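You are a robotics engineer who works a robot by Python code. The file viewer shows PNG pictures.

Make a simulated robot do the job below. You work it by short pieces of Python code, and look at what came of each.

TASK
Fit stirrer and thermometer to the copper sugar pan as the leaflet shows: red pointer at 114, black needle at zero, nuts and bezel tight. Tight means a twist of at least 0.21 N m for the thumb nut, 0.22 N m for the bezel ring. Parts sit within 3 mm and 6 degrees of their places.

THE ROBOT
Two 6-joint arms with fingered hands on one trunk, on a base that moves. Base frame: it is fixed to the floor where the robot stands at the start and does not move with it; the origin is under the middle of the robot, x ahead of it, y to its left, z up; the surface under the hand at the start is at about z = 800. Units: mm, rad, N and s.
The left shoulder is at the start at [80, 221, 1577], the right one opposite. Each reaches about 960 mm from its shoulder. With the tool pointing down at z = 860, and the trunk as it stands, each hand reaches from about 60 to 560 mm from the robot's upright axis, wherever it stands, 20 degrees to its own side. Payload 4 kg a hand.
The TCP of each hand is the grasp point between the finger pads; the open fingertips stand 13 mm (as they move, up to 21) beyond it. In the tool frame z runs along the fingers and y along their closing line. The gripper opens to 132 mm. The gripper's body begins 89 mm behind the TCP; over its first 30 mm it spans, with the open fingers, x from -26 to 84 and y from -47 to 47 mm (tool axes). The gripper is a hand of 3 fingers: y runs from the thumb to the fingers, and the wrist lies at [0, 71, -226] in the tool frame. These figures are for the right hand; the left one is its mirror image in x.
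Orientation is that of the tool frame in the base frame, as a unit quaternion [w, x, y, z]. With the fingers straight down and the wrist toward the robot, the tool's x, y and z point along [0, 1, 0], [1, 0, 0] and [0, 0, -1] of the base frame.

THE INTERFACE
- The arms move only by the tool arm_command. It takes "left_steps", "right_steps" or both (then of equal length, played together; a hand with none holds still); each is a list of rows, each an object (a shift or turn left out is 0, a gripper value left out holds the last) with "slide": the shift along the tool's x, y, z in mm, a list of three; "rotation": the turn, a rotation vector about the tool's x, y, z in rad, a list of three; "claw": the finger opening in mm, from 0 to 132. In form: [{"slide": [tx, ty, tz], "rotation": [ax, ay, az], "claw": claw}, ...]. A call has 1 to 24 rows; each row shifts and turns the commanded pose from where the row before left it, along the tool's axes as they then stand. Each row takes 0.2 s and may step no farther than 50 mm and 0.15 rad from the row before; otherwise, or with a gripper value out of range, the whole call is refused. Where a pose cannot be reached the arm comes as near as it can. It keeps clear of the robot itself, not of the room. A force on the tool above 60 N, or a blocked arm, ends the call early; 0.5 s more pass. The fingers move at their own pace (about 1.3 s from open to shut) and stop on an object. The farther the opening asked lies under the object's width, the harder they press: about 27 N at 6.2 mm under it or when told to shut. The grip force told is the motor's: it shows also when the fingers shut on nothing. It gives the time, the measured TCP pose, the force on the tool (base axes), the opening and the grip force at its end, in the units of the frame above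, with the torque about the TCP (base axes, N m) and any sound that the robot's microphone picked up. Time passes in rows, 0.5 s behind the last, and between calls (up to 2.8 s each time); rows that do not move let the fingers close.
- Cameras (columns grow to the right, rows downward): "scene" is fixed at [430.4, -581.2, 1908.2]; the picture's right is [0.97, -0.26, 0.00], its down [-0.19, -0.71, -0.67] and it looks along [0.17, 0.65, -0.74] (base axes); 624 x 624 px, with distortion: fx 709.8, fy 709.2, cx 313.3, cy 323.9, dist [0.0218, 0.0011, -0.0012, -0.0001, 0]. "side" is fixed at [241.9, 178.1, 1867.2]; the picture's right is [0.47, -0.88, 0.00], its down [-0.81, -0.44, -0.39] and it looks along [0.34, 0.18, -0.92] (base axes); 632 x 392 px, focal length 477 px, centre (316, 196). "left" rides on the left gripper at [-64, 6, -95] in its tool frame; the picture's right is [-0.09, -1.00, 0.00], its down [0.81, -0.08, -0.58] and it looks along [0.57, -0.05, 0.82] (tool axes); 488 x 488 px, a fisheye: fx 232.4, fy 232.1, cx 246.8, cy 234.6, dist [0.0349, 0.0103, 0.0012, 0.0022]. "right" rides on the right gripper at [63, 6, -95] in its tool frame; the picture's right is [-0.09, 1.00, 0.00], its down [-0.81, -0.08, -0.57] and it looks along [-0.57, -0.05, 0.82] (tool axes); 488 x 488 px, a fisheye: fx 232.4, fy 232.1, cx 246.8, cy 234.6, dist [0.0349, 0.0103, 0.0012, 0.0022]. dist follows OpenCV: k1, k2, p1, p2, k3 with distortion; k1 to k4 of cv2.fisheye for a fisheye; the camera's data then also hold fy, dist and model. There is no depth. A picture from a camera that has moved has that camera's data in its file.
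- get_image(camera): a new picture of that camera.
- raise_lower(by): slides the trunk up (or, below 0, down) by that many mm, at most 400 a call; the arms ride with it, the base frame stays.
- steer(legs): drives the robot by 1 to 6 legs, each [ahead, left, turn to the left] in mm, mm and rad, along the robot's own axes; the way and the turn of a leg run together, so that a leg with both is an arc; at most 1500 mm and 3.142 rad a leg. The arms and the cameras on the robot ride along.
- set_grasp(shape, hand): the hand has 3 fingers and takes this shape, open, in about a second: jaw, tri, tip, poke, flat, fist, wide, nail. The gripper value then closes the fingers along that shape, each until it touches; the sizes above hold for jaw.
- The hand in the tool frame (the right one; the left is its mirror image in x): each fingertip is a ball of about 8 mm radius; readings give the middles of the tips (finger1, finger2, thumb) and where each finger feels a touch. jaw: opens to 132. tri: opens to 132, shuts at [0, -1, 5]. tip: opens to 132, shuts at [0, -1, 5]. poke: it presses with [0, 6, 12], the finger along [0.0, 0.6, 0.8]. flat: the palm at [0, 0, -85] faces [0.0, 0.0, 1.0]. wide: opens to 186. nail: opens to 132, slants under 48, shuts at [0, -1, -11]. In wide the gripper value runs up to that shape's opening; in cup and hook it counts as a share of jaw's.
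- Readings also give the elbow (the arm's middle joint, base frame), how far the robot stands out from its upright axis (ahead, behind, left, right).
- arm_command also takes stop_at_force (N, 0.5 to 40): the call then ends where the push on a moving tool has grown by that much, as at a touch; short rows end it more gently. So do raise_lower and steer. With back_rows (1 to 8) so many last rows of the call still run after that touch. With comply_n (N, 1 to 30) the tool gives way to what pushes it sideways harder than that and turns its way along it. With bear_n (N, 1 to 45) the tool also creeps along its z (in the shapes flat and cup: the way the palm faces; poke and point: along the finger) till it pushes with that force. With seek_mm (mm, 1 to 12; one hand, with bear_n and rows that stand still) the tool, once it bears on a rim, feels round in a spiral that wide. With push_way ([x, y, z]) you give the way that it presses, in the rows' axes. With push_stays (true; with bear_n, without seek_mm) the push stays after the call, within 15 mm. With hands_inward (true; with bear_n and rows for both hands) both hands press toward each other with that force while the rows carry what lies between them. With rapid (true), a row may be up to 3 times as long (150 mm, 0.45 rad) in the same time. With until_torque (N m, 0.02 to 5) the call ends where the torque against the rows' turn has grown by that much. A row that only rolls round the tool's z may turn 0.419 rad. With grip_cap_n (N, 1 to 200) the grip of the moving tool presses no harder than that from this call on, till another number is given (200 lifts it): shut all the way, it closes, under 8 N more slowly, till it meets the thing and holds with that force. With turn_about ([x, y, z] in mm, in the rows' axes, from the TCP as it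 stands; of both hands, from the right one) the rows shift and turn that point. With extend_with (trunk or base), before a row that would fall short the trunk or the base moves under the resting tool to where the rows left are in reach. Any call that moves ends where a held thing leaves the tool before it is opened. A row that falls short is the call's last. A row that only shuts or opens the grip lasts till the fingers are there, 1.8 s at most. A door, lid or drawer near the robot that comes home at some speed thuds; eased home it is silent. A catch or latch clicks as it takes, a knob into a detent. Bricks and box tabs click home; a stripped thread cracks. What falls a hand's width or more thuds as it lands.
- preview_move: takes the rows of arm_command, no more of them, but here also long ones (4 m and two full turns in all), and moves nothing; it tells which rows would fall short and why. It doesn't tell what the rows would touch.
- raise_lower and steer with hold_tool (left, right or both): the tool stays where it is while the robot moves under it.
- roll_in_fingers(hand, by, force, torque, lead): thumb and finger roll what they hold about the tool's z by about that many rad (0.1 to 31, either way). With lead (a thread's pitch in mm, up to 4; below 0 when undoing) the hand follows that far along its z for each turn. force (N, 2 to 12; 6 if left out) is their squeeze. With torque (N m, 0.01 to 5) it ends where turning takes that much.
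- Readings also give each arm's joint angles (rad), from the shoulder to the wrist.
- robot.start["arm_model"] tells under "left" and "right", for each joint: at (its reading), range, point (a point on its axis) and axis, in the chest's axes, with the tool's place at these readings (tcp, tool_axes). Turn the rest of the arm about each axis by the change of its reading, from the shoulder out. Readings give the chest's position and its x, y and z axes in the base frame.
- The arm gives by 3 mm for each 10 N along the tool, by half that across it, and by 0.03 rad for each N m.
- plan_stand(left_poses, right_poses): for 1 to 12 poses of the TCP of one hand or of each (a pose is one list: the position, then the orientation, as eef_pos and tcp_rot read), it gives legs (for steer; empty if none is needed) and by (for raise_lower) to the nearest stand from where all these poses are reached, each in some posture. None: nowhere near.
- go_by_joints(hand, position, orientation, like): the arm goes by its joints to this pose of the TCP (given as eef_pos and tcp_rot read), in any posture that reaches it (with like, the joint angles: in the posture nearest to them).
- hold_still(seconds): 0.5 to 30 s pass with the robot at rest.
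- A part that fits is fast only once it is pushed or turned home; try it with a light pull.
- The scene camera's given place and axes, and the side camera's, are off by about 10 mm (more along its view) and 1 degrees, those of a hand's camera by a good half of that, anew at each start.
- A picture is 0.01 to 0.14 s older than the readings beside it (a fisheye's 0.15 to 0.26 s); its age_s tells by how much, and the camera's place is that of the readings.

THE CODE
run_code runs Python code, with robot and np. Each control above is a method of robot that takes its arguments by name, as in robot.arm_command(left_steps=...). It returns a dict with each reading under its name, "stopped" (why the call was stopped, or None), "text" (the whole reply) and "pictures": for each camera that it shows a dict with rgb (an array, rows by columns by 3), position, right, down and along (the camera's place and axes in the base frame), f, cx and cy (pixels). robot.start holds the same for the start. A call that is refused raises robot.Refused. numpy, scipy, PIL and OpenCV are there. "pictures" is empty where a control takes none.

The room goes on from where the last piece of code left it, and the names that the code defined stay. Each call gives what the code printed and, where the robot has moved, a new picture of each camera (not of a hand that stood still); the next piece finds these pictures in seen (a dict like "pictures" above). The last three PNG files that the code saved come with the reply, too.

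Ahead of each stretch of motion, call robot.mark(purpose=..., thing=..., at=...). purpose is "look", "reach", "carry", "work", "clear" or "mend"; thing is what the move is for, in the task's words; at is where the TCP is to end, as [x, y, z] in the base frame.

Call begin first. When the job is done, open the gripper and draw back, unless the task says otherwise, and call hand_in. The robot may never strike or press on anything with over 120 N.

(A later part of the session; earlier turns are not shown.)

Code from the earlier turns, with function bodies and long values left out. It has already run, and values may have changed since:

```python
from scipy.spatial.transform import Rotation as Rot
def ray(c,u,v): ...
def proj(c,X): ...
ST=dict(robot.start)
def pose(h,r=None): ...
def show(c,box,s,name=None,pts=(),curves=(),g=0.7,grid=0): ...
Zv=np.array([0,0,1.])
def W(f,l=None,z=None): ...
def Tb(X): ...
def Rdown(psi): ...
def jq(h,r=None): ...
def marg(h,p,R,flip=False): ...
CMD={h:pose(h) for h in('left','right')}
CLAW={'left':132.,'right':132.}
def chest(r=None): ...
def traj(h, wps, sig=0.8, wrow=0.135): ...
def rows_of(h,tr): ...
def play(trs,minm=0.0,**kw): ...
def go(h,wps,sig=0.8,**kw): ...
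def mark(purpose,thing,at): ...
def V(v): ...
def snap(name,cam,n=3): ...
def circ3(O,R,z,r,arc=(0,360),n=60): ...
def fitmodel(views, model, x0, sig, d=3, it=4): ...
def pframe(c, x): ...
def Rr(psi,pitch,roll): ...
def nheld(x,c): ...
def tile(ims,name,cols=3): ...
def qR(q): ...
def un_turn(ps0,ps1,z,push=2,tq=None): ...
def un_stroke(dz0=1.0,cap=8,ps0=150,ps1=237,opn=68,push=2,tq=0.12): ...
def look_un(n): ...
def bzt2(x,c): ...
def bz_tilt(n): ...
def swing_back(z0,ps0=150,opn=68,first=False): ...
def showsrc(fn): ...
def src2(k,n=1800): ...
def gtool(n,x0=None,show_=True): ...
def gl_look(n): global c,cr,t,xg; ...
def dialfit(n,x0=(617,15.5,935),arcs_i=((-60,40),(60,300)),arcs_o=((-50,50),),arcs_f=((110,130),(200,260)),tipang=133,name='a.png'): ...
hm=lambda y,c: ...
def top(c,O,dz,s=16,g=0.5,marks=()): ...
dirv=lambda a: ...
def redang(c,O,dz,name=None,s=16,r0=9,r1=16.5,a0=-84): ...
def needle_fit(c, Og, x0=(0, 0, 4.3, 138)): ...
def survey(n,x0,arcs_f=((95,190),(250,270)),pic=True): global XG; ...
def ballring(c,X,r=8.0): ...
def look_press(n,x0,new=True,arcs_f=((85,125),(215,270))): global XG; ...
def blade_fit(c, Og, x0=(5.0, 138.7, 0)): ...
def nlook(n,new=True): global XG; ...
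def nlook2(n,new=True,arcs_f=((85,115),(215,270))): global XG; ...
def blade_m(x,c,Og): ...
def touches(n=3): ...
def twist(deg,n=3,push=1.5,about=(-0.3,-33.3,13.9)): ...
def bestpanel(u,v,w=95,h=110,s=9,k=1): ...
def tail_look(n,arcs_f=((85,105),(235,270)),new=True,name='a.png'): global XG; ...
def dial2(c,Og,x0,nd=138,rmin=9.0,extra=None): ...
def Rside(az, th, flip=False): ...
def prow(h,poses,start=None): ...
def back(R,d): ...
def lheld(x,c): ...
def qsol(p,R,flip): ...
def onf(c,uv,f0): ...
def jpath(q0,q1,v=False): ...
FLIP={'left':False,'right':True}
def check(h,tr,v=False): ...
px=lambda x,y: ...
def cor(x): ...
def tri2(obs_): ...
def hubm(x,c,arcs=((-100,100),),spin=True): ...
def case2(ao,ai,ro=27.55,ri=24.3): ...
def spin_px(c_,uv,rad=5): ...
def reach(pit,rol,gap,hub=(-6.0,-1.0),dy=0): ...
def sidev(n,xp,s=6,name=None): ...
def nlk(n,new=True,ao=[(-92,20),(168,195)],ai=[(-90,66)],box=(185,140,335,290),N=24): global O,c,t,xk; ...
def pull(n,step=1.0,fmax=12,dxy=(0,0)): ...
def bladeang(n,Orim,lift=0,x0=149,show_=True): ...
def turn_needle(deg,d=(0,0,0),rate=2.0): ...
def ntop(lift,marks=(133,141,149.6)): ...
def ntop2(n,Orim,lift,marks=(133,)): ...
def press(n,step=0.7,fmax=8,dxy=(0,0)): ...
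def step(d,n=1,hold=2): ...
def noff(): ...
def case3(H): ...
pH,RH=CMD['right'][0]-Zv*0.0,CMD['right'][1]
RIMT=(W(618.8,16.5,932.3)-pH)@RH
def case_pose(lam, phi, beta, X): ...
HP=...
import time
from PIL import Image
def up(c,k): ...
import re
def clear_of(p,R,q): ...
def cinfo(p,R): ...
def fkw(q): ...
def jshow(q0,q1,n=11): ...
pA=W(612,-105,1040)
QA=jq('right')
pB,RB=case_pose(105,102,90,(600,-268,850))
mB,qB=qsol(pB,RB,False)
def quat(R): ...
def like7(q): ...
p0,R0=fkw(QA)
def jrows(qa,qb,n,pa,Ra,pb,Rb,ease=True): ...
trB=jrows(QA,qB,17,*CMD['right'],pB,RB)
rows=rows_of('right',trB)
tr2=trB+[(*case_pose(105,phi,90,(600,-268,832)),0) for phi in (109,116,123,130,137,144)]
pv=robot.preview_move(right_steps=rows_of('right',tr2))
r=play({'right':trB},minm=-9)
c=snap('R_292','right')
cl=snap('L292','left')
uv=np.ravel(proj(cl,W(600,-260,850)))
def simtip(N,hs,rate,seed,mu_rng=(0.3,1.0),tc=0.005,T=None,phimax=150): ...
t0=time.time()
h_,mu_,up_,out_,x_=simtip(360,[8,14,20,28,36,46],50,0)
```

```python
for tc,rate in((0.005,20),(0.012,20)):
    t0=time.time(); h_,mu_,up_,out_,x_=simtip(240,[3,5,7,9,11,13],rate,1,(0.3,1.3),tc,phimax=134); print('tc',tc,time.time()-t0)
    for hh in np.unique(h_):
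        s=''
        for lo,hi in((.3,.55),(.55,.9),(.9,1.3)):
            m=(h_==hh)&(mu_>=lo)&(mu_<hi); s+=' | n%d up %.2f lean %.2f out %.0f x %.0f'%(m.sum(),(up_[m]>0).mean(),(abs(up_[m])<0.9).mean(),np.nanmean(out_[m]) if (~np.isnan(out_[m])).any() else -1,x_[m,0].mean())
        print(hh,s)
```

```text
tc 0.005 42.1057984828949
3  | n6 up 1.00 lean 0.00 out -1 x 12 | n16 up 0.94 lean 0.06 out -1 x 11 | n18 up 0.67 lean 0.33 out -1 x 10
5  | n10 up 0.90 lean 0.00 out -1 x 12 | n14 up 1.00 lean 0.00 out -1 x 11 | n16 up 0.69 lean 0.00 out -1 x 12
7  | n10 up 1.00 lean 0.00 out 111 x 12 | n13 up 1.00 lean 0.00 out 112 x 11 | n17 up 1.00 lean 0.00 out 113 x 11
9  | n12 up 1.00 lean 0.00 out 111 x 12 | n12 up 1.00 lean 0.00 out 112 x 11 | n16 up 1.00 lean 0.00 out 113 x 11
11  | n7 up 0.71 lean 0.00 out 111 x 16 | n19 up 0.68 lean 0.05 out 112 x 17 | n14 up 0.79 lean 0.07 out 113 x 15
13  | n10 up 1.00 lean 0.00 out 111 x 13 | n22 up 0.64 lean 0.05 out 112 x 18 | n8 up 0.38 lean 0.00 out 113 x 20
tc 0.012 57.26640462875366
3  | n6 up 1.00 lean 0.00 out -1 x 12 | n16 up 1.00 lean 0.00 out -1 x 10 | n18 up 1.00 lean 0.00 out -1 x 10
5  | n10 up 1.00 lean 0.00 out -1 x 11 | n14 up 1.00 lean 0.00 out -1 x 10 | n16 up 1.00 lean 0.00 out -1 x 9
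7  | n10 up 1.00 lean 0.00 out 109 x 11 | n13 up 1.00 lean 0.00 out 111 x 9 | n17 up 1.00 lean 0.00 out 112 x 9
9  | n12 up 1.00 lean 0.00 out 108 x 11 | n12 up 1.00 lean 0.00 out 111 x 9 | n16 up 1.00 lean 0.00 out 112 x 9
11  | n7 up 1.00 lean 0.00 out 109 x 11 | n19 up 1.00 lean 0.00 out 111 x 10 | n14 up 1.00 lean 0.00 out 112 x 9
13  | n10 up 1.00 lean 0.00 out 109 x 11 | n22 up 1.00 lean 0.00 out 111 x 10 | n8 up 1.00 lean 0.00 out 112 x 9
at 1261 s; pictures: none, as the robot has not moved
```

```python
pc,Rc=chest(); print(Tb(pc),ST['trunk travel left (down, up)'])
HB=np.array([[x,y,z] for x in(-30,0,40,84) for y in(-47,-20,0,20,47) for z in(-89,-105,-120)]+[[x,y,z] for x in(-45,45) for y in (-30,20,70,110) for z in(-140,-170,-200)],float)
def d_lug(p,R):
    Q=np.array([Tb(p+R@x) for x in np.r_[HB,HP]]); d=np.stack([np.maximum(abs(Q[:,0]-617)-24,0),np.maximum(-66-Q[:,1],0),np.maximum(Q[:,2]-925,0)],1); return np.linalg.norm(d,axis=1).min()
for X in((600,-268),(590,-245),(580,-225)):
    print(X,[(phi,round(qsol(*case_pose(105,phi,90,(*X,807.5)),False)[0],2),round(d_lug(*case_pose(105,phi,90,(*X,807.5))))) for phi in(102,115,125,135,145)], qsol(*case_pose(105,102,90,(*X,807.5)),False)[1].round(2))
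    P_=W(X[0],X[1]+10,803)
    print('  right',[(ps,round(qsol(P_,Rdown(ps),False)[0],2)) for ps in range(0,360,30)])
    for dz in(100,150,200):
        print('  left',dz,[(ps,round(marg('left',(P_-(pc-Zv*dz))@Rc,Rc.T@Rdown(ps),False)[0],2)) for ps in range(30,300,30)])
print('right at case',[(ps,round(qsol(W(618,16,930),Rr(ps,-7.8,-10),False)[0],2)) for ps in range(0,360,10)])
```

```text
[ 275.37   43.3  1583.3 ] [-836.0, 4.0]
(600, -268) [(102, np.float64(0.66), 103), (115, np.float64(0.73), 57), (125, np.float64(0.81), 20), (135, np.float64(0.52), 12), (145, np.float64(0.15), 7)] [-0.04 -0.49  1.49 -1.62 -0.34 -1.85]
  right [(0, np.float64(0.19)), (30, np.float64(0.3)), (60, np.float64(0.49)), (90, np.float64(0.79)), (120, np.float64(0.85)), (150, np.float64(0.5)), (180, np.float64(0.67)), (210, np.float64(0.86)), (240, np.float64(0.74)), (270, np.float64(0.46)), (300, np.float64(0.28)), (330, np.float64(0.19))]
  left 100 [(30, -1), (60, np.float64(0.17)), (90, np.float64(0.36)), (120, np.float64(0.01)), (150, np.float64(0.32)), (180, np.float64(0.09)), (210, -1), (240, -1), (270, -1)]
  left 150 [(30, np.float64(0.19)), (60, np.float64(0.48)), (90, np.float64(0.53)), (120, np.float64(-0.01)), (150, np.float64(0.63)), (180, np.float64(0.4)), (210, np.float64(0.1)), (240, -1), (270, -1)]
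  left 200 [(30, np.float64(0.46)), (60, np.float64(0.74)), (90, np.float64(0.46)), (120, np.float64(-0.03)), (150, np.float64(0.65)), (180, np.float64(0.63)), (210, np.float64(0.37)), (240, np.float64(0.09)), (270, -1)]
(590, -245) [(102, np.float64(0.64), 84), (115, np.float64(0.73), 41), (125, np.float64(0.83), 18), (135, np.float64(0.5), 15), (145, np.float64(0.12), 12)] [-0.24 -0.51  1.5  -1.53 -0.51 -1.83]
  right [(0, np.float64(0.18)), (30, np.float64(0.27)), (60, np.float64(0.45)), (90, np.float64(0.73)), (120, np.float64(0.82)), (150, np.float64(0.7)), (180, np.float64(0.52)), (210, np.float64(0.81)), (240, np.float64(0.78)), (270, np.float64(0.49)), (300, np.float64(0.29)), (330, np.float64(0.19))]
  left 100 [(30, np.float64(0.08)), (60, np.float64(0.35)), (90, np.float64(0.55)), (120, np.float64(0.0)), (150, np.float64(0.5)), (180, np.float64(0.28)), (210, -1), (240, -1), (270, -1)]
  left 150 [(30, np.float64(0.39)), (60, np.float64(0.68)), (90, np.float64(0.52)), (120, np.float64(-0.02)), (150, np.float64(0.67)), (180, np.float64(0.59)), (210, np.float64(0.3)), (240, np.float64(0.03)), (270, -1)]
  left 200 [(30, np.float64(0.41)), (60, np.float64(0.7)), (90, np.float64(0.45)), (120, np.float64(-0.03)), (150, np.float64(0.63)), (180, np.float64(0.61)), (210, np.float64(0.33)), (240, np.float64(0.12)), (270, np.float64(0.02))]
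(580, -225) [(102, np.float64(0.64), 67), (115, np.float64(0.74), 35), (125, np.float64(0.79), 21), (135, np.float64(0.47), 17), (145, np.float64(0.09), 9)] [-0.43 -0.51  1.5  -1.45 -0.67 -1.8 ]
  right [(0, np.float64(0.18)), (30, np.float64(0.25)), (60, np.float64(0.42)), (90, np.float64(0.68)), (120, np.float64(0.81)), (150, np.float64(0.74)), (180, np.float64(0.34)), (210, np.float64(0.77)), (240, np.float64(0.82)), (270, np.float64(0.52)), (300, np.float64(0.31)), (330, np.float64(0.2))]
  left 100 [(30, np.float64(0.25)), (60, np.float64(0.52)), (90, np.float64(0.6)), (120, np.float64(0.0)), (150, np.float64(0.66)), (180, np.float64(0.44)), (210, np.float64(0.17)), (240, -1), (270, -1)]
  left 150 [(30, np.float64(0.5)), (60, np.float64(0.79)), (90, np.float64(0.51)), (120, np.float64(-0.02)), (150, np.float64(0.67)), (180, np.float64(0.62)), (210, np.float64(0.42)), (240, np.float64(0.21)), (270, np.float64(0.04))]
  left 200 [(30, np.float64(0.38)), (60, np.float64(0.67)), (90, np.float64(0.44)), (120, np.float64(-0.03)), (150, np.float64(0.63)), (180, np.float64(0.58)), (210, np.float64(0.29)), (240, np.float64(0.06)), (270, np.float64(-0.08))]
right at case [(0, np.float64(-0.06)), (10, np.float64(-0.09)), (20, np.float64(-0.11)), (30, np.float64(-0.12)), (40, np.float64(-0.1)), (50, np.float64(-0.08)), (60, np.float64(-0.04)), (70, np.float64(0.02)), (80, np.float64(0.09)), (90, np.float64(0.17)), (100, np.float64(0.26)), (110, np.float64(0.36)), (120, np.float64(0.46)), (130, np.float64(0.57)), (140, np.float64(0.68)), (150, np.float64(0.78)), (160, np.float64(0.77)), (170, np.float64(0.77)), (180, np.float64(0.6)), (190, np.float64(0.35)), (200, np.float64(0.09)), (210, np.float64(-0.13)), (220, np.float64(0.09)), (230, np.float64(0.3)), (240, np.float64(0.48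)), (250, np.float64(0.65)), (260, np.float64(0.67)), (270, np.float64(0.58)), (280, np.float64(0.49)), (290, np.float64(0.4)), (300, np.float64(0.31)), (310, np.float64(0.24)), (320, np.float64(0.16)), (330, np.float64(0.09)), (340, np.float64(0.03)), (350, np.float64(-0.02))]
at 1261 s; pictures: none, as the robot has not moved
```

```python
XD=np.array([585,-232,807.5])
p1,R1=case_pose(105,102,90,XD)
mark('mend','tip the black needle out of the thermometer case',p1)
r=go('right',[(p1+Zv*10,R1,14),(p1,R1,5)],sig=0.7); print(r['stopped'],jq('right'))
print('by reading',cinfo(*pose('right')))
c=snap('R_293','right'); cl=snap('L293','left',8); cs=snap('S293','scene')
uv=np.ravel(proj(cl,W(585,-232,825))); p,R=pose('right'); Bc=R@RH.T
cv=[proj(c,circ3(p+R@RIMT,Bc,0,28.4,n=60)[0]),proj(c,circ3(p+R@RIMT,Bc,-26.7,28.4,n=60)[0])]
tile([show(c,(170,150,350,330),4.5,curves=cv),show(cl,(uv[0]-30,uv[1]-30,uv[0]+30,uv[1]+30),810/60)],'a.png',2)
```

```text
right T [ 583.  -238.9  843.4] psi -176.8 tilt 30.9 d_cmd [-0.7 -1.4  1.4] 0.2 deg F [-0.9  0.7 -0.5] Tq [-0.01 -0.01  0.02] gap 49.9 grip 20.1
None [-0.36 -0.52  1.51 -1.48 -0.61 -1.81]
by reading (np.float64(102.03161686178206), np.float64(105.20008039103577), array([ 584.34, -233.45,  808.92]), array([ 584.29, -330.24,  858.49]))
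at 1263 s; pictures: scene, right, side, a.png
```

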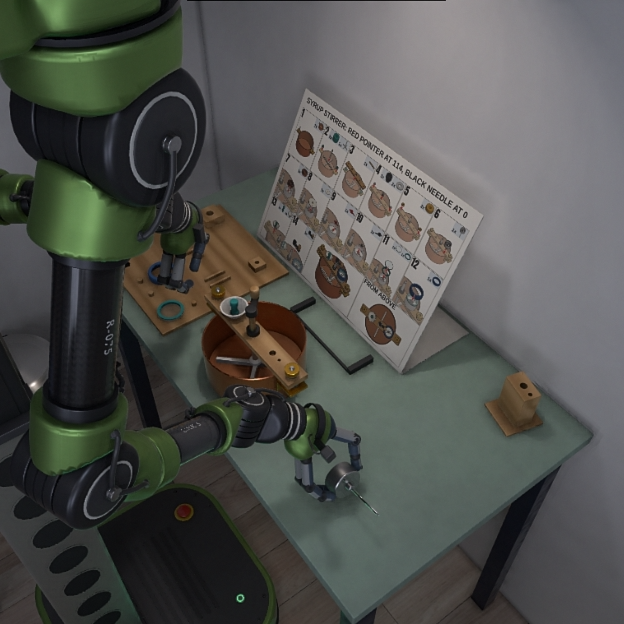

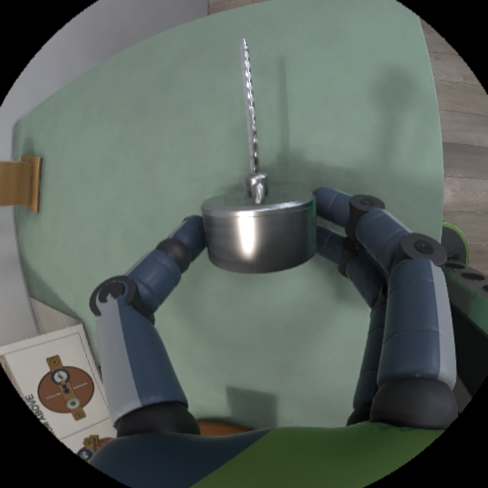

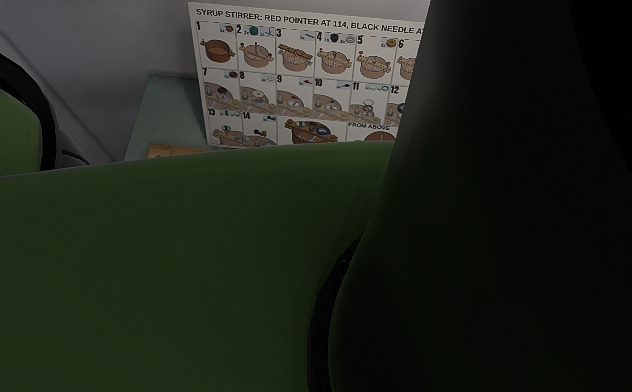

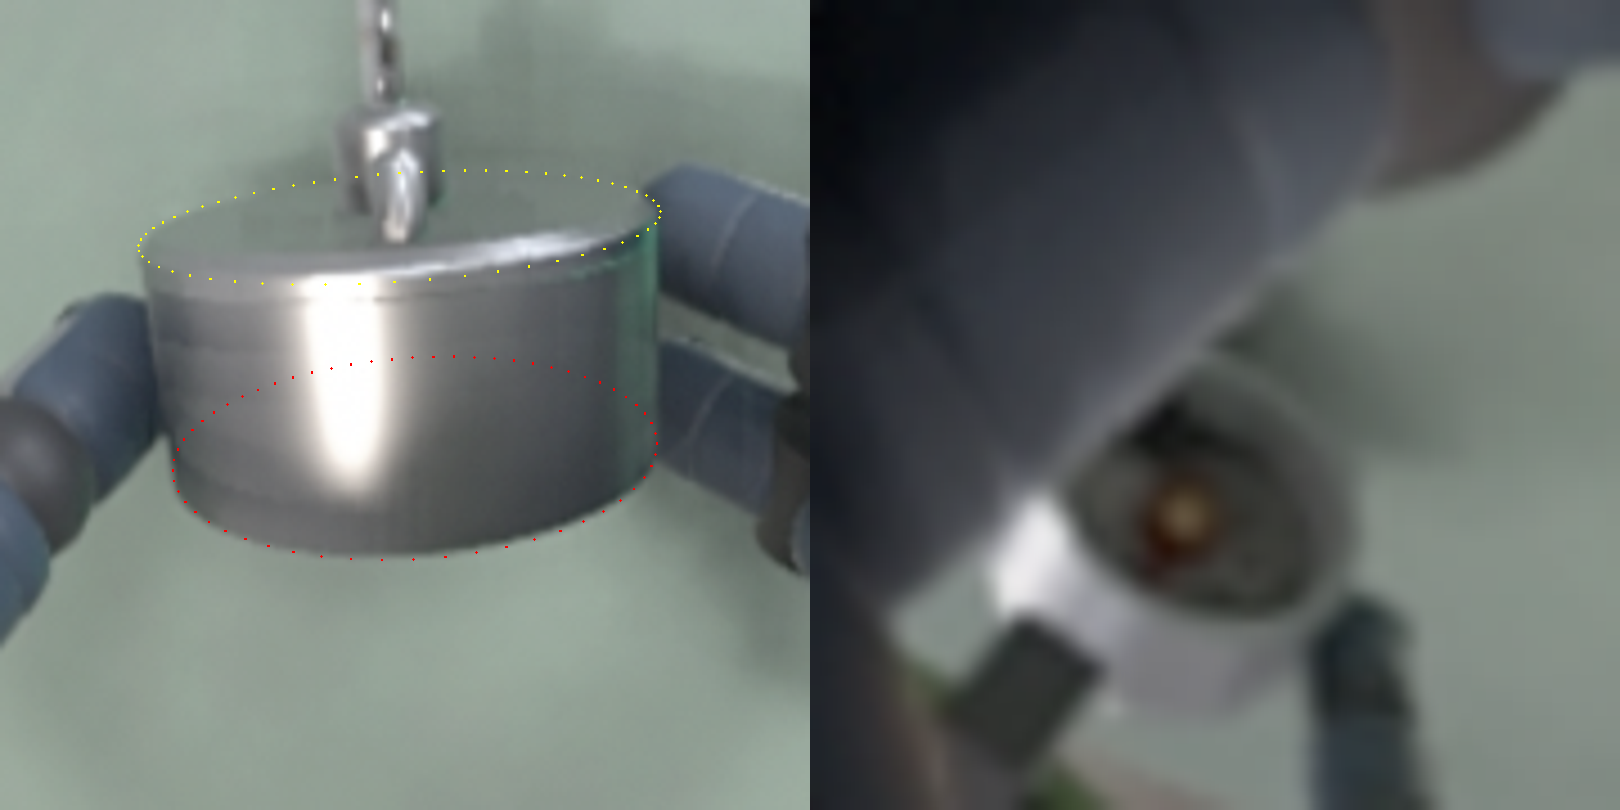

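```python
XD=np.array([585,-232,806.2])
tr=[(*case_pose(105,phi,90,XD),CLAW['right']) for phi in (104,107,110,113,116,119,122,124)]
r=play({'right':tr}); print(r['stopped'],jq('right'),re.findall(r'heard[^\n]*',r['text']))
print('by reading',cinfo(*pose('right')))
c=snap('R_294','right',6); cl=snap('L294','left',8); cs=snap('S294','scene')
uv=np.ravel(proj(cl,W(585,-232,825))); us=np.ravel(proj(cs,W(585,-225,805)))
tile([show(c,(150,170,350,370),3.3),show(cl,(uv[0]-30,uv[1]-30,uv[0]+30,uv[1]+30),11),show(cs,(us[0]-40,us[1]-40,us[0]+40,us[1]+40),8.25)],'a.png',3)
```

```text
right T [ 584.2 -226.8  843.2] psi -171.6 tilt 51.2 d_cmd [ 0.6 -2.6  3. ] 0.2 deg F [ 0.5  0.7 -1.1] Tq [0.03 0.02 0.  ] gap 49.9 grip 19.9
None [-0.81 -0.33  1.21 -1.44 -1.17 -1.87] []
by reading (np.float64(124.1237464486805), np.float64(105.0974284675505), array([ 585.53, -234.7 ,  809.21]), array([ 585.21, -305.74,  891.54]))
at 1265 s; pictures: scene, right, side, a.png
```

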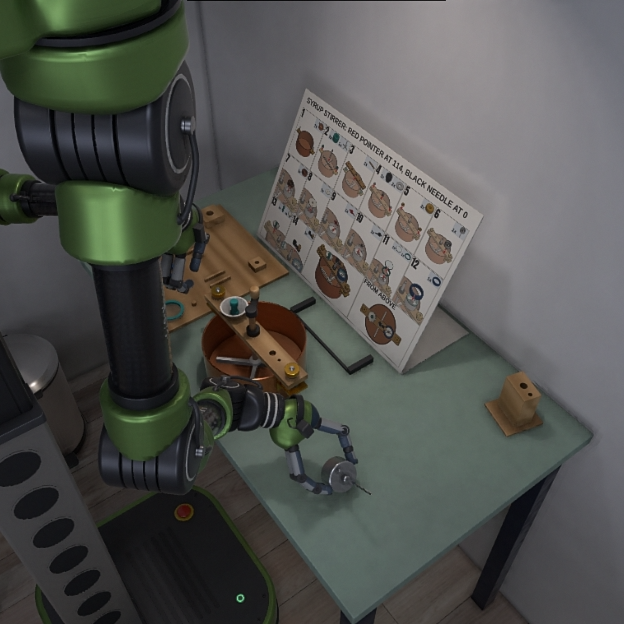

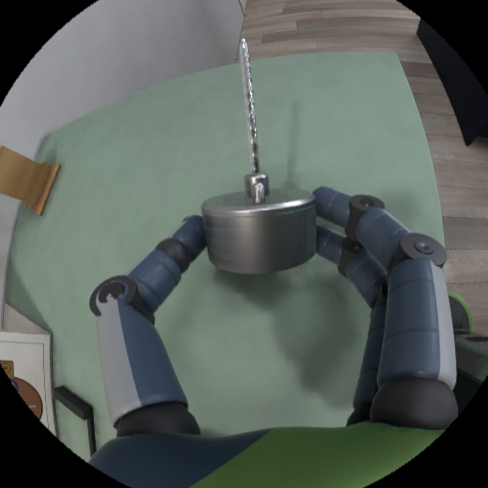

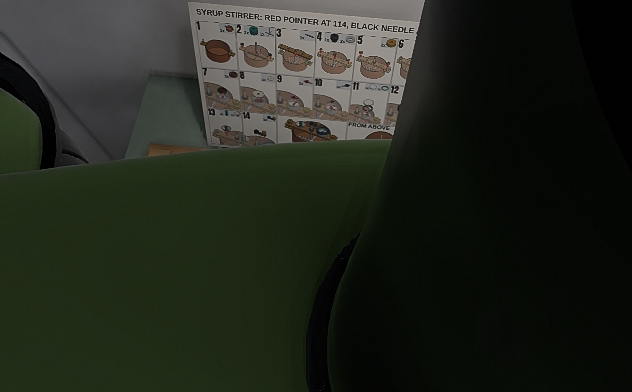

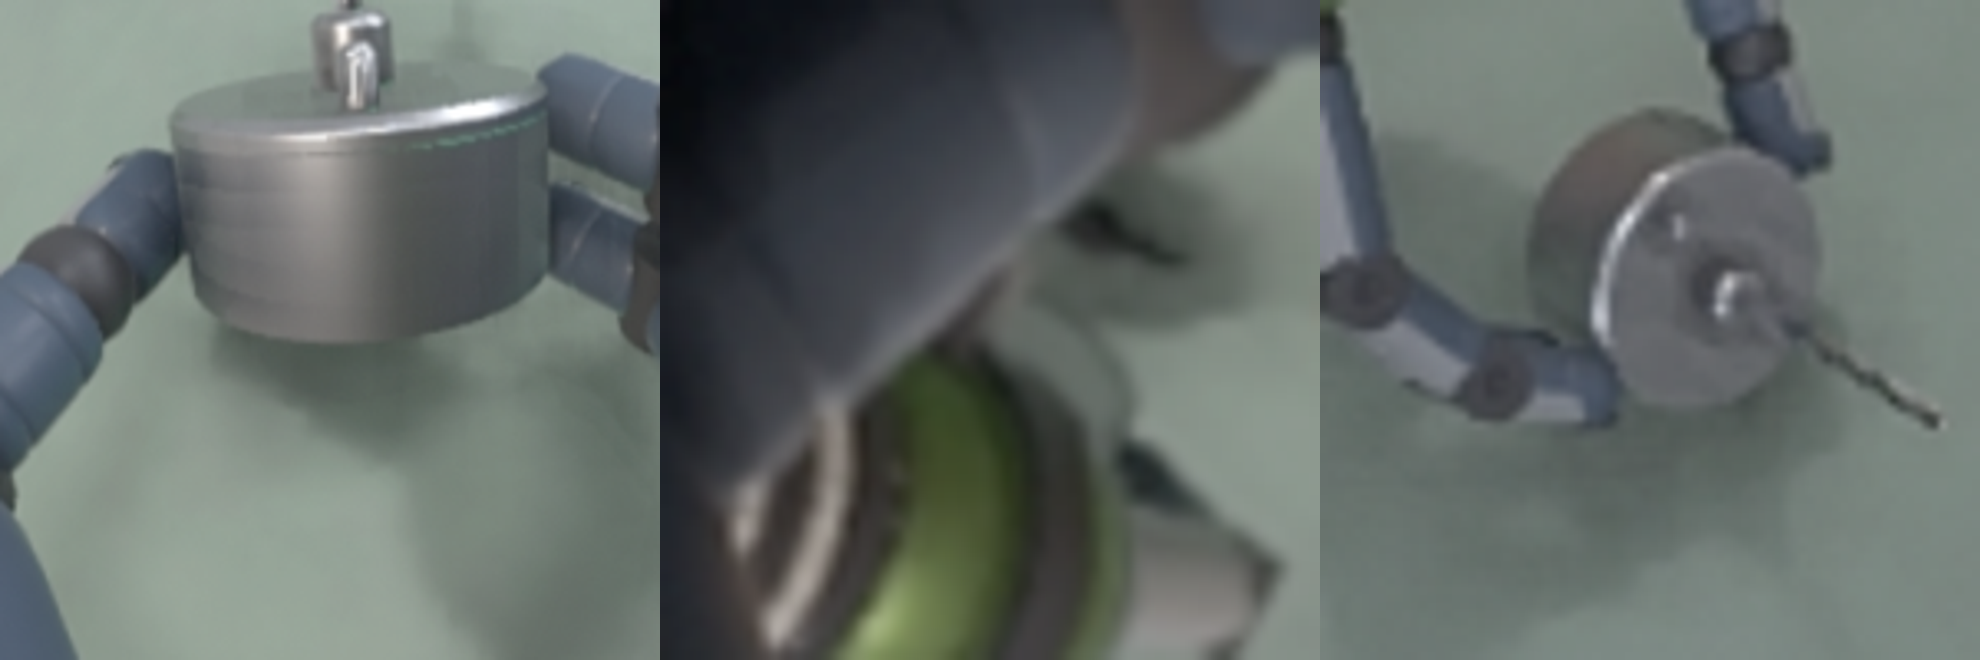

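```python
mark('mend','thermometer case back to the bridge',pB)
pm,Rm=case_pose(105,116,90,(590,-245,828))
r=go('right',[(pm,Rm,14),(pB,RB,14)],sig=0.6); print(r['stopped'],jq('right'))
c=snap('R_295','right',12); cl=snap('L295','left',8); cs=snap('S295','scene',8)
X0=W(585,-222,801); uv=np.ravel(proj(cl,X0)); us=np.ravel(proj(cs,X0)); ur=np.ravel(proj(c,X0))
tile([show(c,(ur[0]-40,ur[1]-40,ur[0]+40,ur[1]+40),8.25),show(cl,(uv[0]-20,uv[1]-20,uv[0]+20,uv[1]+20),16.5),show(cs,(us[0]-20,us[1]-20,us[0]+20,us[1]+20),16.5)],'a.png',3)
```

```text
right T [ 598.5 -274.7  885.1] psi -177.1 tilt 31.2 d_cmd [-0.2 -1.2  0.6] 0.5 deg F [-0.4 -0.6 -1.1] Tq [-0.03 -0.01  0.03] gap 49.9 grip 20.4
None [-0.03 -0.57  1.68 -1.34 -0.35 -2.16]
at 1267 s; pictures: scene, right, side, a.png
```

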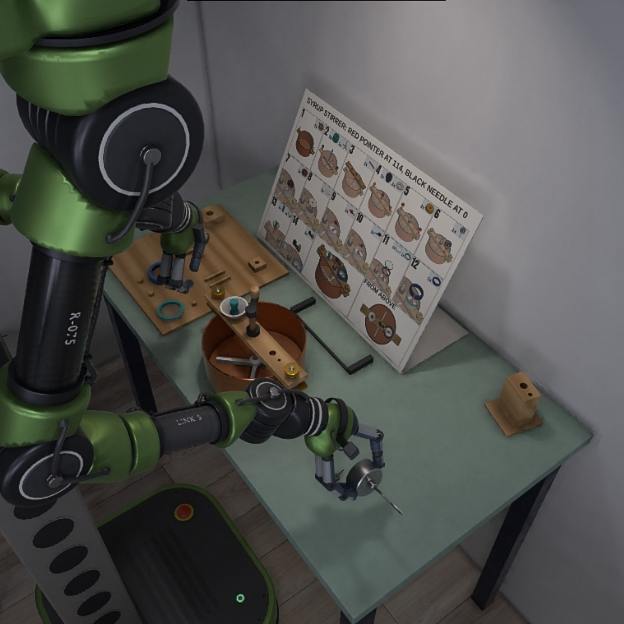

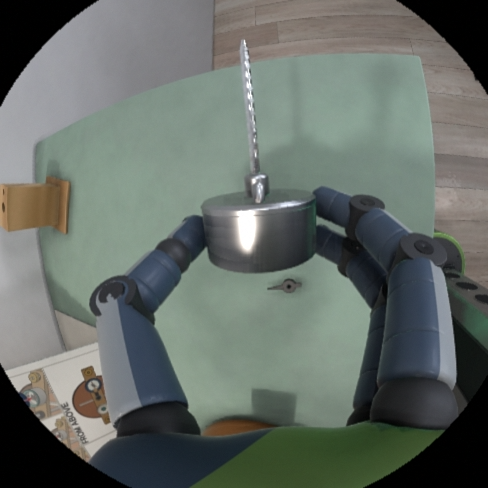

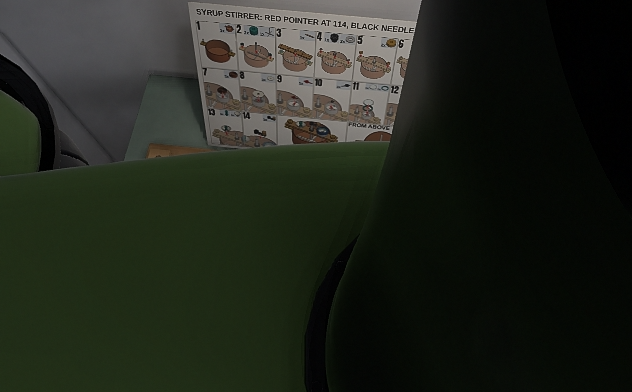

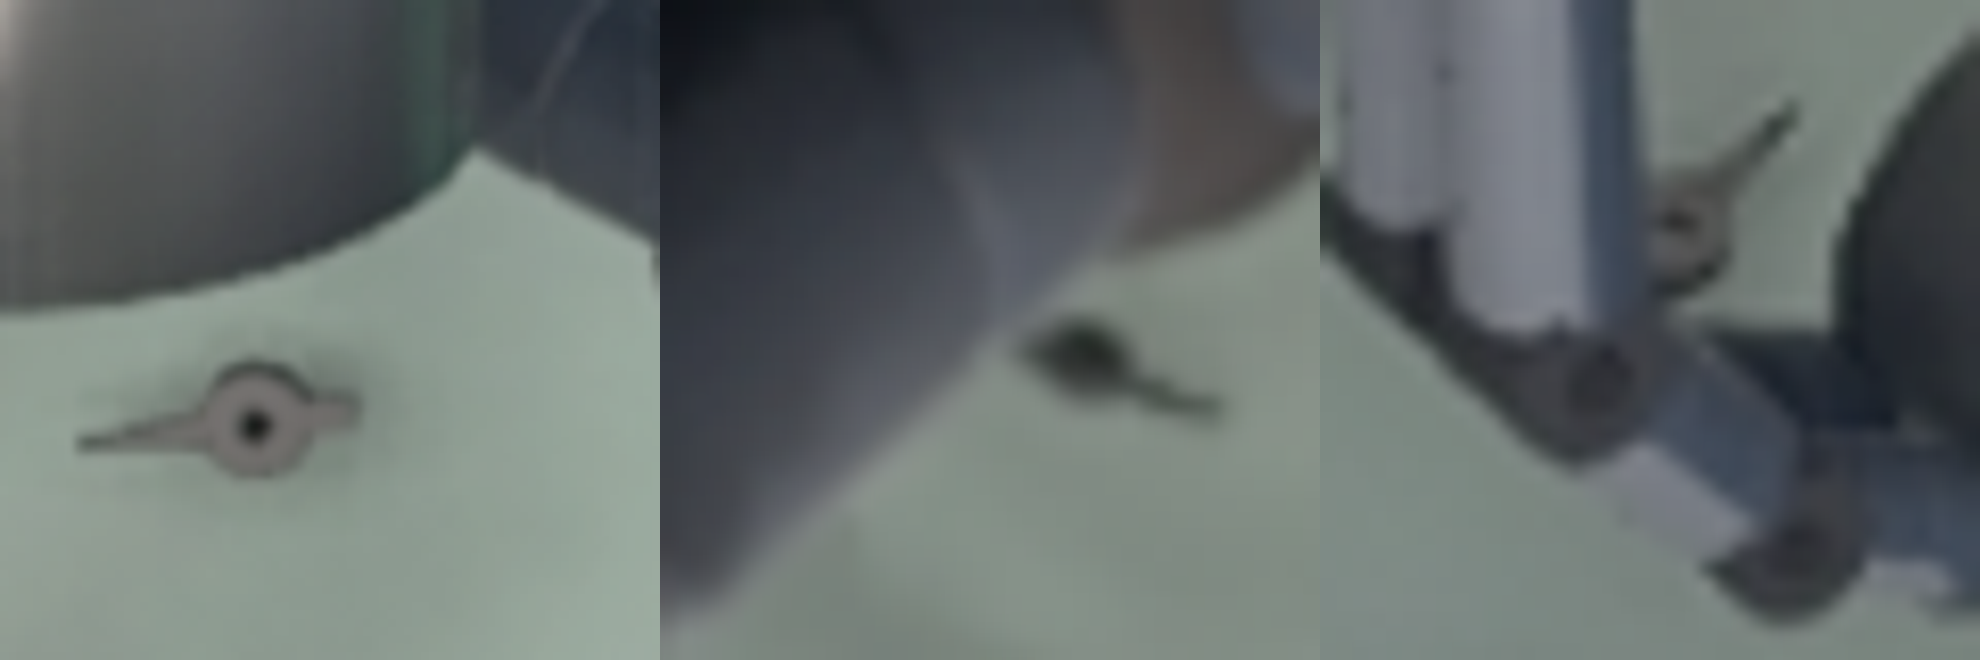

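```python
c=snap('R_295','right',40)
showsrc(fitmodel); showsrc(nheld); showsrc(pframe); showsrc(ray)
f=c['f32']; g_=f.mean(2); sub=g_[276:296,283:297]; j,i=np.unravel_index(np.argmin(g_[283:289,287:293]),(6,6)); print(287+i,283+j)
a=np.clip((f[270:302,262:310]-60)/(170-60)*255,0,255).astype(np.uint8)
Image.fromarray(a).resize((48*30,32*30),Image.BICUBIC).save('a.png')
print(Tb(c['position']))
print(g_[278:294,270:303].round(0).astype(int))
```

```text
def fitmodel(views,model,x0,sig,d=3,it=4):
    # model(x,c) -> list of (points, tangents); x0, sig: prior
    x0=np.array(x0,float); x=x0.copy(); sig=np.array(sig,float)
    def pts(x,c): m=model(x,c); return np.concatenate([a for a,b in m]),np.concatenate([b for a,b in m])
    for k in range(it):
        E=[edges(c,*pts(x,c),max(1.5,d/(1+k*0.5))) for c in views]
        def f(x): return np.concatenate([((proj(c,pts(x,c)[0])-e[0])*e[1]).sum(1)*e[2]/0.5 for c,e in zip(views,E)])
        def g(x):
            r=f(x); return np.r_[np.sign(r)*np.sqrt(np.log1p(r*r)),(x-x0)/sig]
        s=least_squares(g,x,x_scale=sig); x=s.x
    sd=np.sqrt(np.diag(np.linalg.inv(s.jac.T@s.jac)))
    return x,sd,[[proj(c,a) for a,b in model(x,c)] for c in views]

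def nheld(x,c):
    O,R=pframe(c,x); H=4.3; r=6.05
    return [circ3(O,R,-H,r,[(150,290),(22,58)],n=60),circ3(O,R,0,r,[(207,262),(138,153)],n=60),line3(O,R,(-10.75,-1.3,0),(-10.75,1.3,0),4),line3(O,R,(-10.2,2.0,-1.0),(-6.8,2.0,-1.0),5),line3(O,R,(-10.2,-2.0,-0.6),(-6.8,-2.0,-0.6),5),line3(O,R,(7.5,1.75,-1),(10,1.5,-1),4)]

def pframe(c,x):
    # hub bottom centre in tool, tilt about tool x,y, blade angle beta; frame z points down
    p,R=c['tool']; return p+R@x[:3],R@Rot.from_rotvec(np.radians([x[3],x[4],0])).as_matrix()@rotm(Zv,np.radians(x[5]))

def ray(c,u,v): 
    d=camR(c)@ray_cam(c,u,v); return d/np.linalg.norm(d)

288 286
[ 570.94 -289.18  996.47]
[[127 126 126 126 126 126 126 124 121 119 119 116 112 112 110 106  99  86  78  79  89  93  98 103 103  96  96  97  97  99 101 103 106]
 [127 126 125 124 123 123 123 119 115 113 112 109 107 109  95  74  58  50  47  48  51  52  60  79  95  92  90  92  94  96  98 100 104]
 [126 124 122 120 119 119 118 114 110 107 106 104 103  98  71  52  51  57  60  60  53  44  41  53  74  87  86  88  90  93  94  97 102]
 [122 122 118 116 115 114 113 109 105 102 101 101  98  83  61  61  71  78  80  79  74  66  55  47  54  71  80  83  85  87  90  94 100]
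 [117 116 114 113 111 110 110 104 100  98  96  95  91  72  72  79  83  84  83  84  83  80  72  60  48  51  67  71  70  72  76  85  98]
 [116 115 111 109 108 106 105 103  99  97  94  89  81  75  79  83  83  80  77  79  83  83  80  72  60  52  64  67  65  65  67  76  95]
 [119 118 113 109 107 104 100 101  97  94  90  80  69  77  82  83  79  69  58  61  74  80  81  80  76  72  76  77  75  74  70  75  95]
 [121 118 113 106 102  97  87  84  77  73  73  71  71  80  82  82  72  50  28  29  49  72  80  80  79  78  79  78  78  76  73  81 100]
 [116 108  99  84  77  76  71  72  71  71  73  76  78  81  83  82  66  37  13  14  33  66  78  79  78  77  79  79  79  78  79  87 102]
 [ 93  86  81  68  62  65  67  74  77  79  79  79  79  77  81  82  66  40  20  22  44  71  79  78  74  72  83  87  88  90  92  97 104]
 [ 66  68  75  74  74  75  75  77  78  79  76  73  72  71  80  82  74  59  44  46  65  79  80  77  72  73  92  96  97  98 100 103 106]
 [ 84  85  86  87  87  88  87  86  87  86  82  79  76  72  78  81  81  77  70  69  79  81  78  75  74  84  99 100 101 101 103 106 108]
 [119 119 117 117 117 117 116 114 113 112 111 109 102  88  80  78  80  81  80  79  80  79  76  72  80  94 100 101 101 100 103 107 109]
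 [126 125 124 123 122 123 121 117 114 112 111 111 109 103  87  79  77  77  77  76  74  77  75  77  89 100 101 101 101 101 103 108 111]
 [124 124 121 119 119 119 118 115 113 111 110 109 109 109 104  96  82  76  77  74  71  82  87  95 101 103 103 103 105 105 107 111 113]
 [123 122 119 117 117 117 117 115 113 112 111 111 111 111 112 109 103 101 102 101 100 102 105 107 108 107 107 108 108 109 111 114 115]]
at 1267 s; pictures: a.png
```

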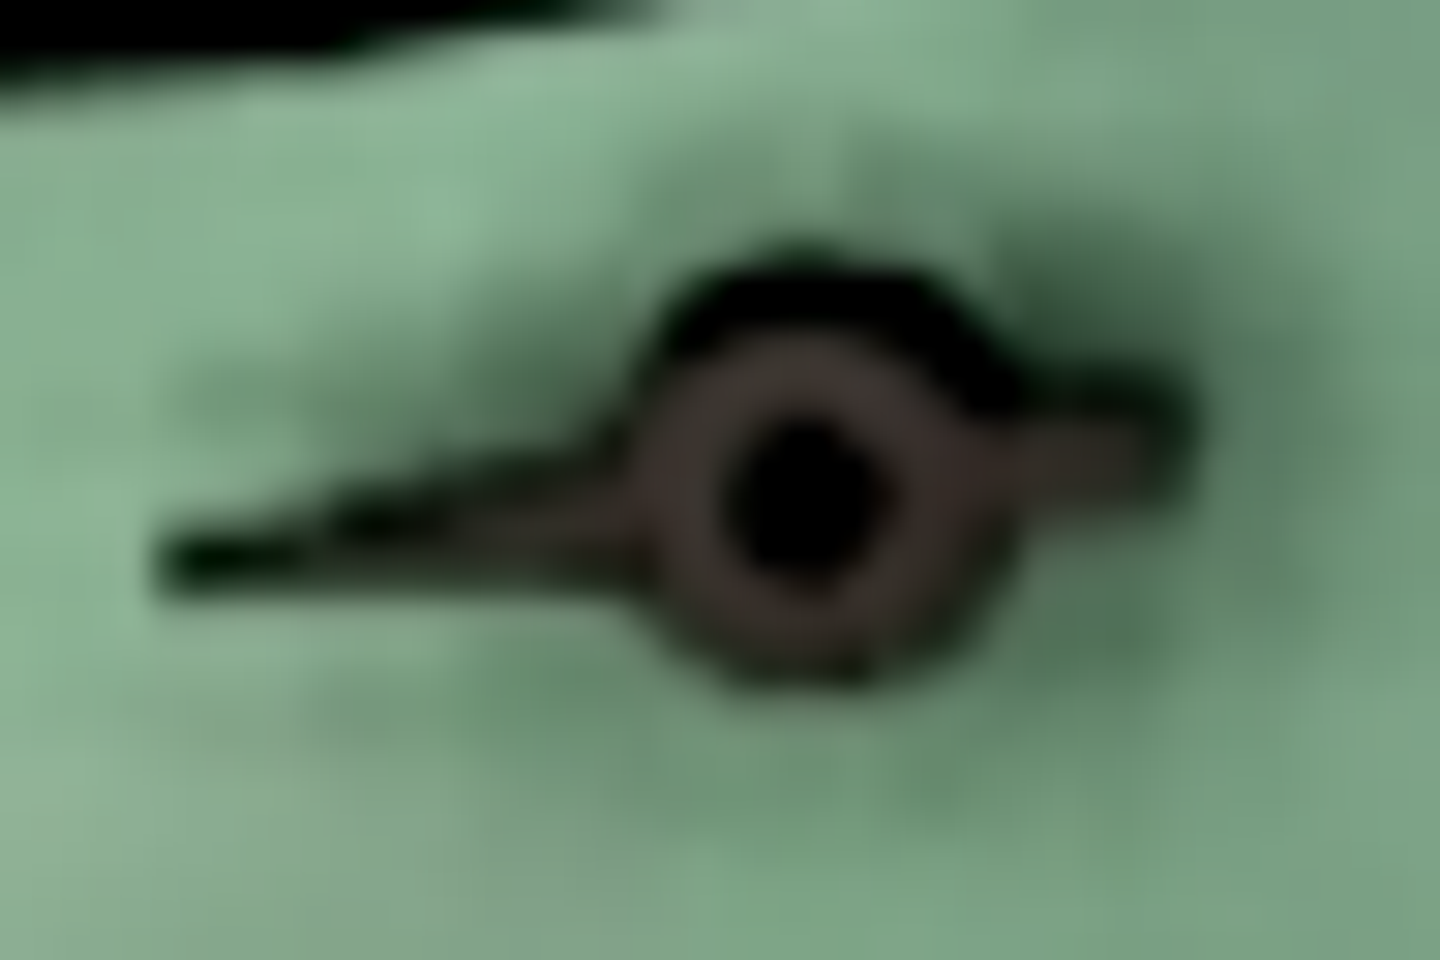

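```python
def needle_pts(rg):
    P=[]
    for z in (0,4.3):
        P+=[(6.05*np.cos(a),6.05*np.sin(a),z) for a in np.arange(24)*np.pi/12]
    for x,w in((20,.6),(15,1),(10,1.3),(-10.7,2)):
        for z in(0,1.2): P+=[(x,w,z),(x,-w,z)]
    P=np.array(P); V_=np.concatenate([rg.uniform([-6.05,-6.05,0],[6.05,6.05,4.3],(6300,3)),rg.uniform([6,-1.1,0],[20,1.1,1.2],(370,3)),rg.uniform([-10.7,-2,0],[-6,2,1.2],(225,3))]); rr=np.hypot(V_[:,0],V_[:,1]); V_=V_[(np.arange(len(V_))>=6300)|((rr<6.05)&(rr>1.7))]
    com=V_.mean(0); V_-=com; I=np.array([(V_[:,1]**2+V_[:,2]**2).mean(),(V_[:,0]**2+V_[:,2]**2).mean(),(V_[:,0]**2+V_[:,1]**2).mean()]); return P-com,com,I
def simstep(N,hs,seed,tc=0.005,mu_rng=(0.3,1.2),wid=14,bsd=8,T=0.6,kk=4,bb=2):
    rg=np.random.default_rng(seed); P,com,I=needle_pts(rg); h=np.array(hs,float)[np.arange(N)%len(hs)]; mu=rg.uniform(*mu_rng,N)
    be=np.radians(rg.normal(0,bsd,N)); R=Rot.from_euler('z',(be+np.pi/2)[:,None]).as_matrix()@np.diag([1,-1,-1.]); x=np.stack([rg.uniform(0.15,0.6,N),np.zeros(N),np.full(N,4.3-com[2])],1)
    E=np.stack([np.zeros(29),np.linspace(-wid/2,wid/2,29),np.zeros(29)],1)  # the step's edge, as points against the hub
    v=np.zeros((N,3)); v[:,0]=15; w=np.zeros((N,3)); dt=3e-4; k=kk/tc**2; b=bb*2/tc
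    for it in range(int(T/dt)):
        r_=P@R.transpose(0,2,1); X=x[:,None]+r_
        pen=np.minimum(np.minimum(-X[...,0],-X[...,2]),wid/2-abs(X[...,1])); pt=-h[:,None]-X[...,2]; D=np.maximum(pen,pt); i,j=np.nonzero(D>0)
        c=X[i,j]; n=np.where(((-c[:,0]<-c[:,2])&(pt[i,j]<pen[i,j]))[:,None],[1.,0,0],[0,0,1.]); d=D[i,j]; rr=r_[i,j]
        re_=E[None]-x[:,None]; B=re_@R+com; rho=np.hypot(B[...,0],B[...,1]); dz=np.minimum(B[...,2],4.3-B[...,2]); De=np.minimum(dz,6.05-rho); i2,j2=np.nonzero(De>0)
        bq=B[i2,j2]; nb=np.where((dz[i2,j2]<6.05-rho[i2,j2])[:,None],np.outer(np.where(bq[:,2]>2.15,-1,1),[0,0,1.]),-np.c_[bq[:,:2]/np.maximum(rho[i2,j2],1e-6)[:,None],0*bq[:,2]])
        i=np.r_[i,i2]; n=np.r_[n,np.einsum('nij,nj->ni',R[i2],nb)]; d=np.r_[d,De[i2,j2]]; rr=np.r_[rr,re_[i2,j2]]
        F=np.zeros((N,3)); Tq=np.zeros((N,3))
        if len(i):
            vp=v[i]+np.cross(w[i],rr); vn=(vp*n).sum(1); cnt=np.bincount(i,minlength=N)[i]
            def meff(n): a=np.einsum('nij,ni->nj',R[i],np.cross(rr,n)); return 1/(1+(a*a/I).sum(1))
            fn=np.maximum(0,k*d-b*vn)*meff(n)/np.sqrt(cnt); vt=vp-vn[:,None]*n; sp=np.linalg.norm(vt,axis=1)+1e-9; t=vt/sp[:,None]
            ft=np.minimum(mu[i]*fn,sp*meff(t)/dt/cnt); f=fn[:,None]*n-ft[:,None]*t; tq=np.cross(rr,f)
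            for a in range(3): F[:,a]=np.bincount(i,f[:,a],N); Tq[:,a]=np.bincount(i,tq[:,a],N)
        v+=dt*(F+[0,0,-9810]); wb=np.einsum('nij,ni->nj',R,w); wb+=dt*(np.einsum('nij,ni->nj',R,Tq)-np.cross(wb,I*wb))/I; w=np.einsum('nij,nj->ni',R,wb)
        x+=dt*v; R=Rot.from_rotvec(w*dt).as_matrix()@R
    return h,mu,R[:,2,2],x
for tc in (0.004,0.012):
    t0=time.time(); h_,mu_,up_,x_=simstep(480,[6,8,10,12,15,20,25,32],2,tc); print('tc',tc,time.time()-t0)
    for hh in np.unique(h_):
        s=''
        for lo,hi in((.3,.55),(.55,.85),(.85,1.2)):
            m=(h_==hh)&(mu_>=lo)&(mu_<hi)&(x_[:,2]<0); s+=' | n%d up %.2f lean %.2f x %.0f'%(m.sum(),(up_[m]>0.9).mean(),(abs(up_[m])<0.9).mean(),x_[m,0].mean())
        print(hh,s)
ims=[]
for n in ['S295']:
    cc=V(n); ims.append(show(cc,(130,190,400,400),5))
ims[0].save('a.png')
```

```text
tc 0.004 29.58916997909546
6.0  | n15 up 0.87 lean 0.13 x 13 | n23 up 1.00 lean 0.00 x 14 | n22 up 1.00 lean 0.00 x 13
8.0  | n22 up 1.00 lean 0.00 x 13 | n20 up 1.00 lean 0.00 x 12 | n18 up 0.61 lean 0.39 x 8
10.0  | n10 up 0.30 lean 0.70 x 6 | n26 up 0.19 lean 0.81 x 5 | n24 up 0.96 lean 0.04 x 10
12.0  | n14 up 1.00 lean 0.00 x 11 | n26 up 1.00 lean 0.00 x 11 | n20 up 1.00 lean 0.00 x 11
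15.0  | n12 up 1.00 lean 0.00 x 11 | n21 up 1.00 lean 0.00 x 11 | n27 up 1.00 lean 0.00 x 11
20.0  | n17 up 1.00 lean 0.00 x 13 | n18 up 1.00 lean 0.00 x 12 | n25 up 1.00 lean 0.00 x 11
25.0  | n16 up 1.00 lean 0.00 x 12 | n16 up 1.00 lean 0.00 x 12 | n28 up 1.00 lean 0.00 x 12
32.0  | n16 up 1.00 lean 0.00 x 11 | n23 up 1.00 lean 0.00 x 12 | n21 up 1.00 lean 0.00 x 12
tc 0.012 30.08142614364624
6.0  | n15 up 0.73 lean 0.27 x 12 | n23 up 1.00 lean 0.00 x 13 | n22 up 1.00 lean 0.00 x 13
8.0  | n22 up 1.00 lean 0.00 x 13 | n20 up 1.00 lean 0.00 x 11 | n18 up 0.78 lean 0.22 x 9
10.0  | n10 up 0.40 lean 0.60 x 7 | n26 up 0.73 lean 0.27 x 9 | n24 up 1.00 lean 0.00 x 10
12.0  | n14 up 1.00 lean 0.00 x 10 | n26 up 1.00 lean 0.00 x 10 | n20 up 1.00 lean 0.00 x 10
15.0  | n12 up 1.00 lean 0.00 x 11 | n21 up 1.00 lean 0.00 x 10 | n27 up 1.00 lean 0.00 x 10
20.0  | n17 up 1.00 lean 0.00 x 12 | n18 up 1.00 lean 0.00 x 10 | n25 up 1.00 lean 0.00 x 10
25.0  | n16 up 1.00 lean 0.00 x 10 | n16 up 1.00 lean 0.00 x 10 | n28 up 1.00 lean 0.00 x 10
32.0  | n16 up 1.00 lean 0.00 x 10 | n23 up 1.00 lean 0.00 x 10 | n21 up 1.00 lean 0.00 x 10
at 1267 s; pictures: a.png
```

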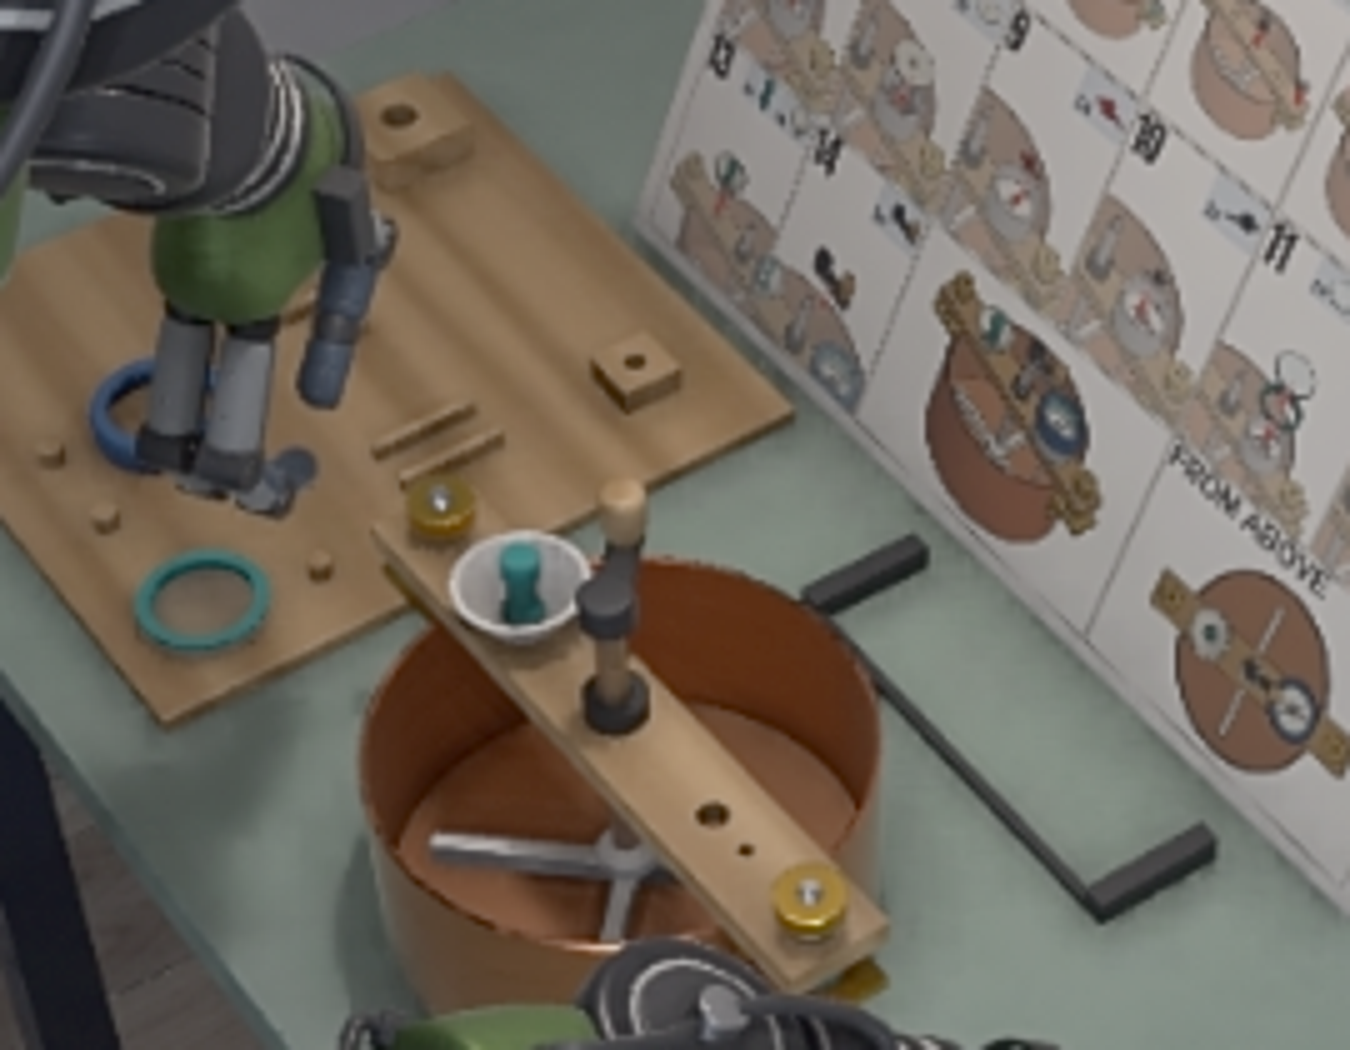

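```python
cN=V('R_295'); d=ray(cN,288.4,286.1); NEED=cN['position']+d*(803.8-cN['position'][2])/d[2]; print('needle hub',Tb(NEED).round(1))
pc,Rc=chest(); q_=jq('right')
tr=jrows(q_,QA,17,*CMD['right'],pA,RH)
# flow on from the upright pose to above the hole
tr=tr[:-2]; sv=CMD['right']; CMD['right']=tr[-1][:2]
tr+=[t for t in traj('right',[(W(614,-85,1042),RH,20),(W(618.6,5,1042),RH,24),(W(618.6,12,1034),RH,10),(W(618.6,12,1020),RH,8)],0.6)][1:]; CMD['right']=sv
for p,R,c in tr[10:]: print(Tb(p).round(0),'tip',cinfo(p,R)[3].round(0))
rows=rows_of('right',tr); print(len(rows),max(np.linalg.norm(x['rotation']) for x in rows))
print(robot.preview_move(right_steps=rows[:24])['text'])
TRBACK=tr
```

```text
needle hub [ 593.3 -212.4  803.8]
[ 682. -114.  971.] tip [ 707. -155.  892.]
[ 672. -107.  984.] tip [ 695. -139.  900.]
[ 660. -103.  998.] tip [ 680. -124.  910.]
[ 645. -101. 1012.] tip [ 660. -113.  921.]
[ 629. -102. 1026.] tip [ 637. -105.  934.]
[ 619.  -88. 1037.] tip [622. -87. 944.]
[ 615.  -70. 1042.] tip [616. -66. 949.]
[ 616.  -47. 1042.] tip [616. -42. 949.]
[ 617.  -23. 1042.] tip [617. -19. 949.]
[ 618.   -2. 1041.] tip [618.   3. 948.]
[ 619.    9. 1036.] tip [619.  14. 943.]
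[ 619.   12. 1028.] tip [619.  16. 936.]
[ 619.   12. 1022.] tip [619.  16. 929.]
[ 619.   12. 1020.] tip [619.  16. 927.]
24 0.14277828476347515
every row is in reach
right fingertips at the last pose, as now bent (base frame): [[539.0, 232.0, 1007.0], [537.0, 238.0, 1031.0], [600.0, 259.0, 1020.0]]
at 1267 s; pictures: scene, side
```

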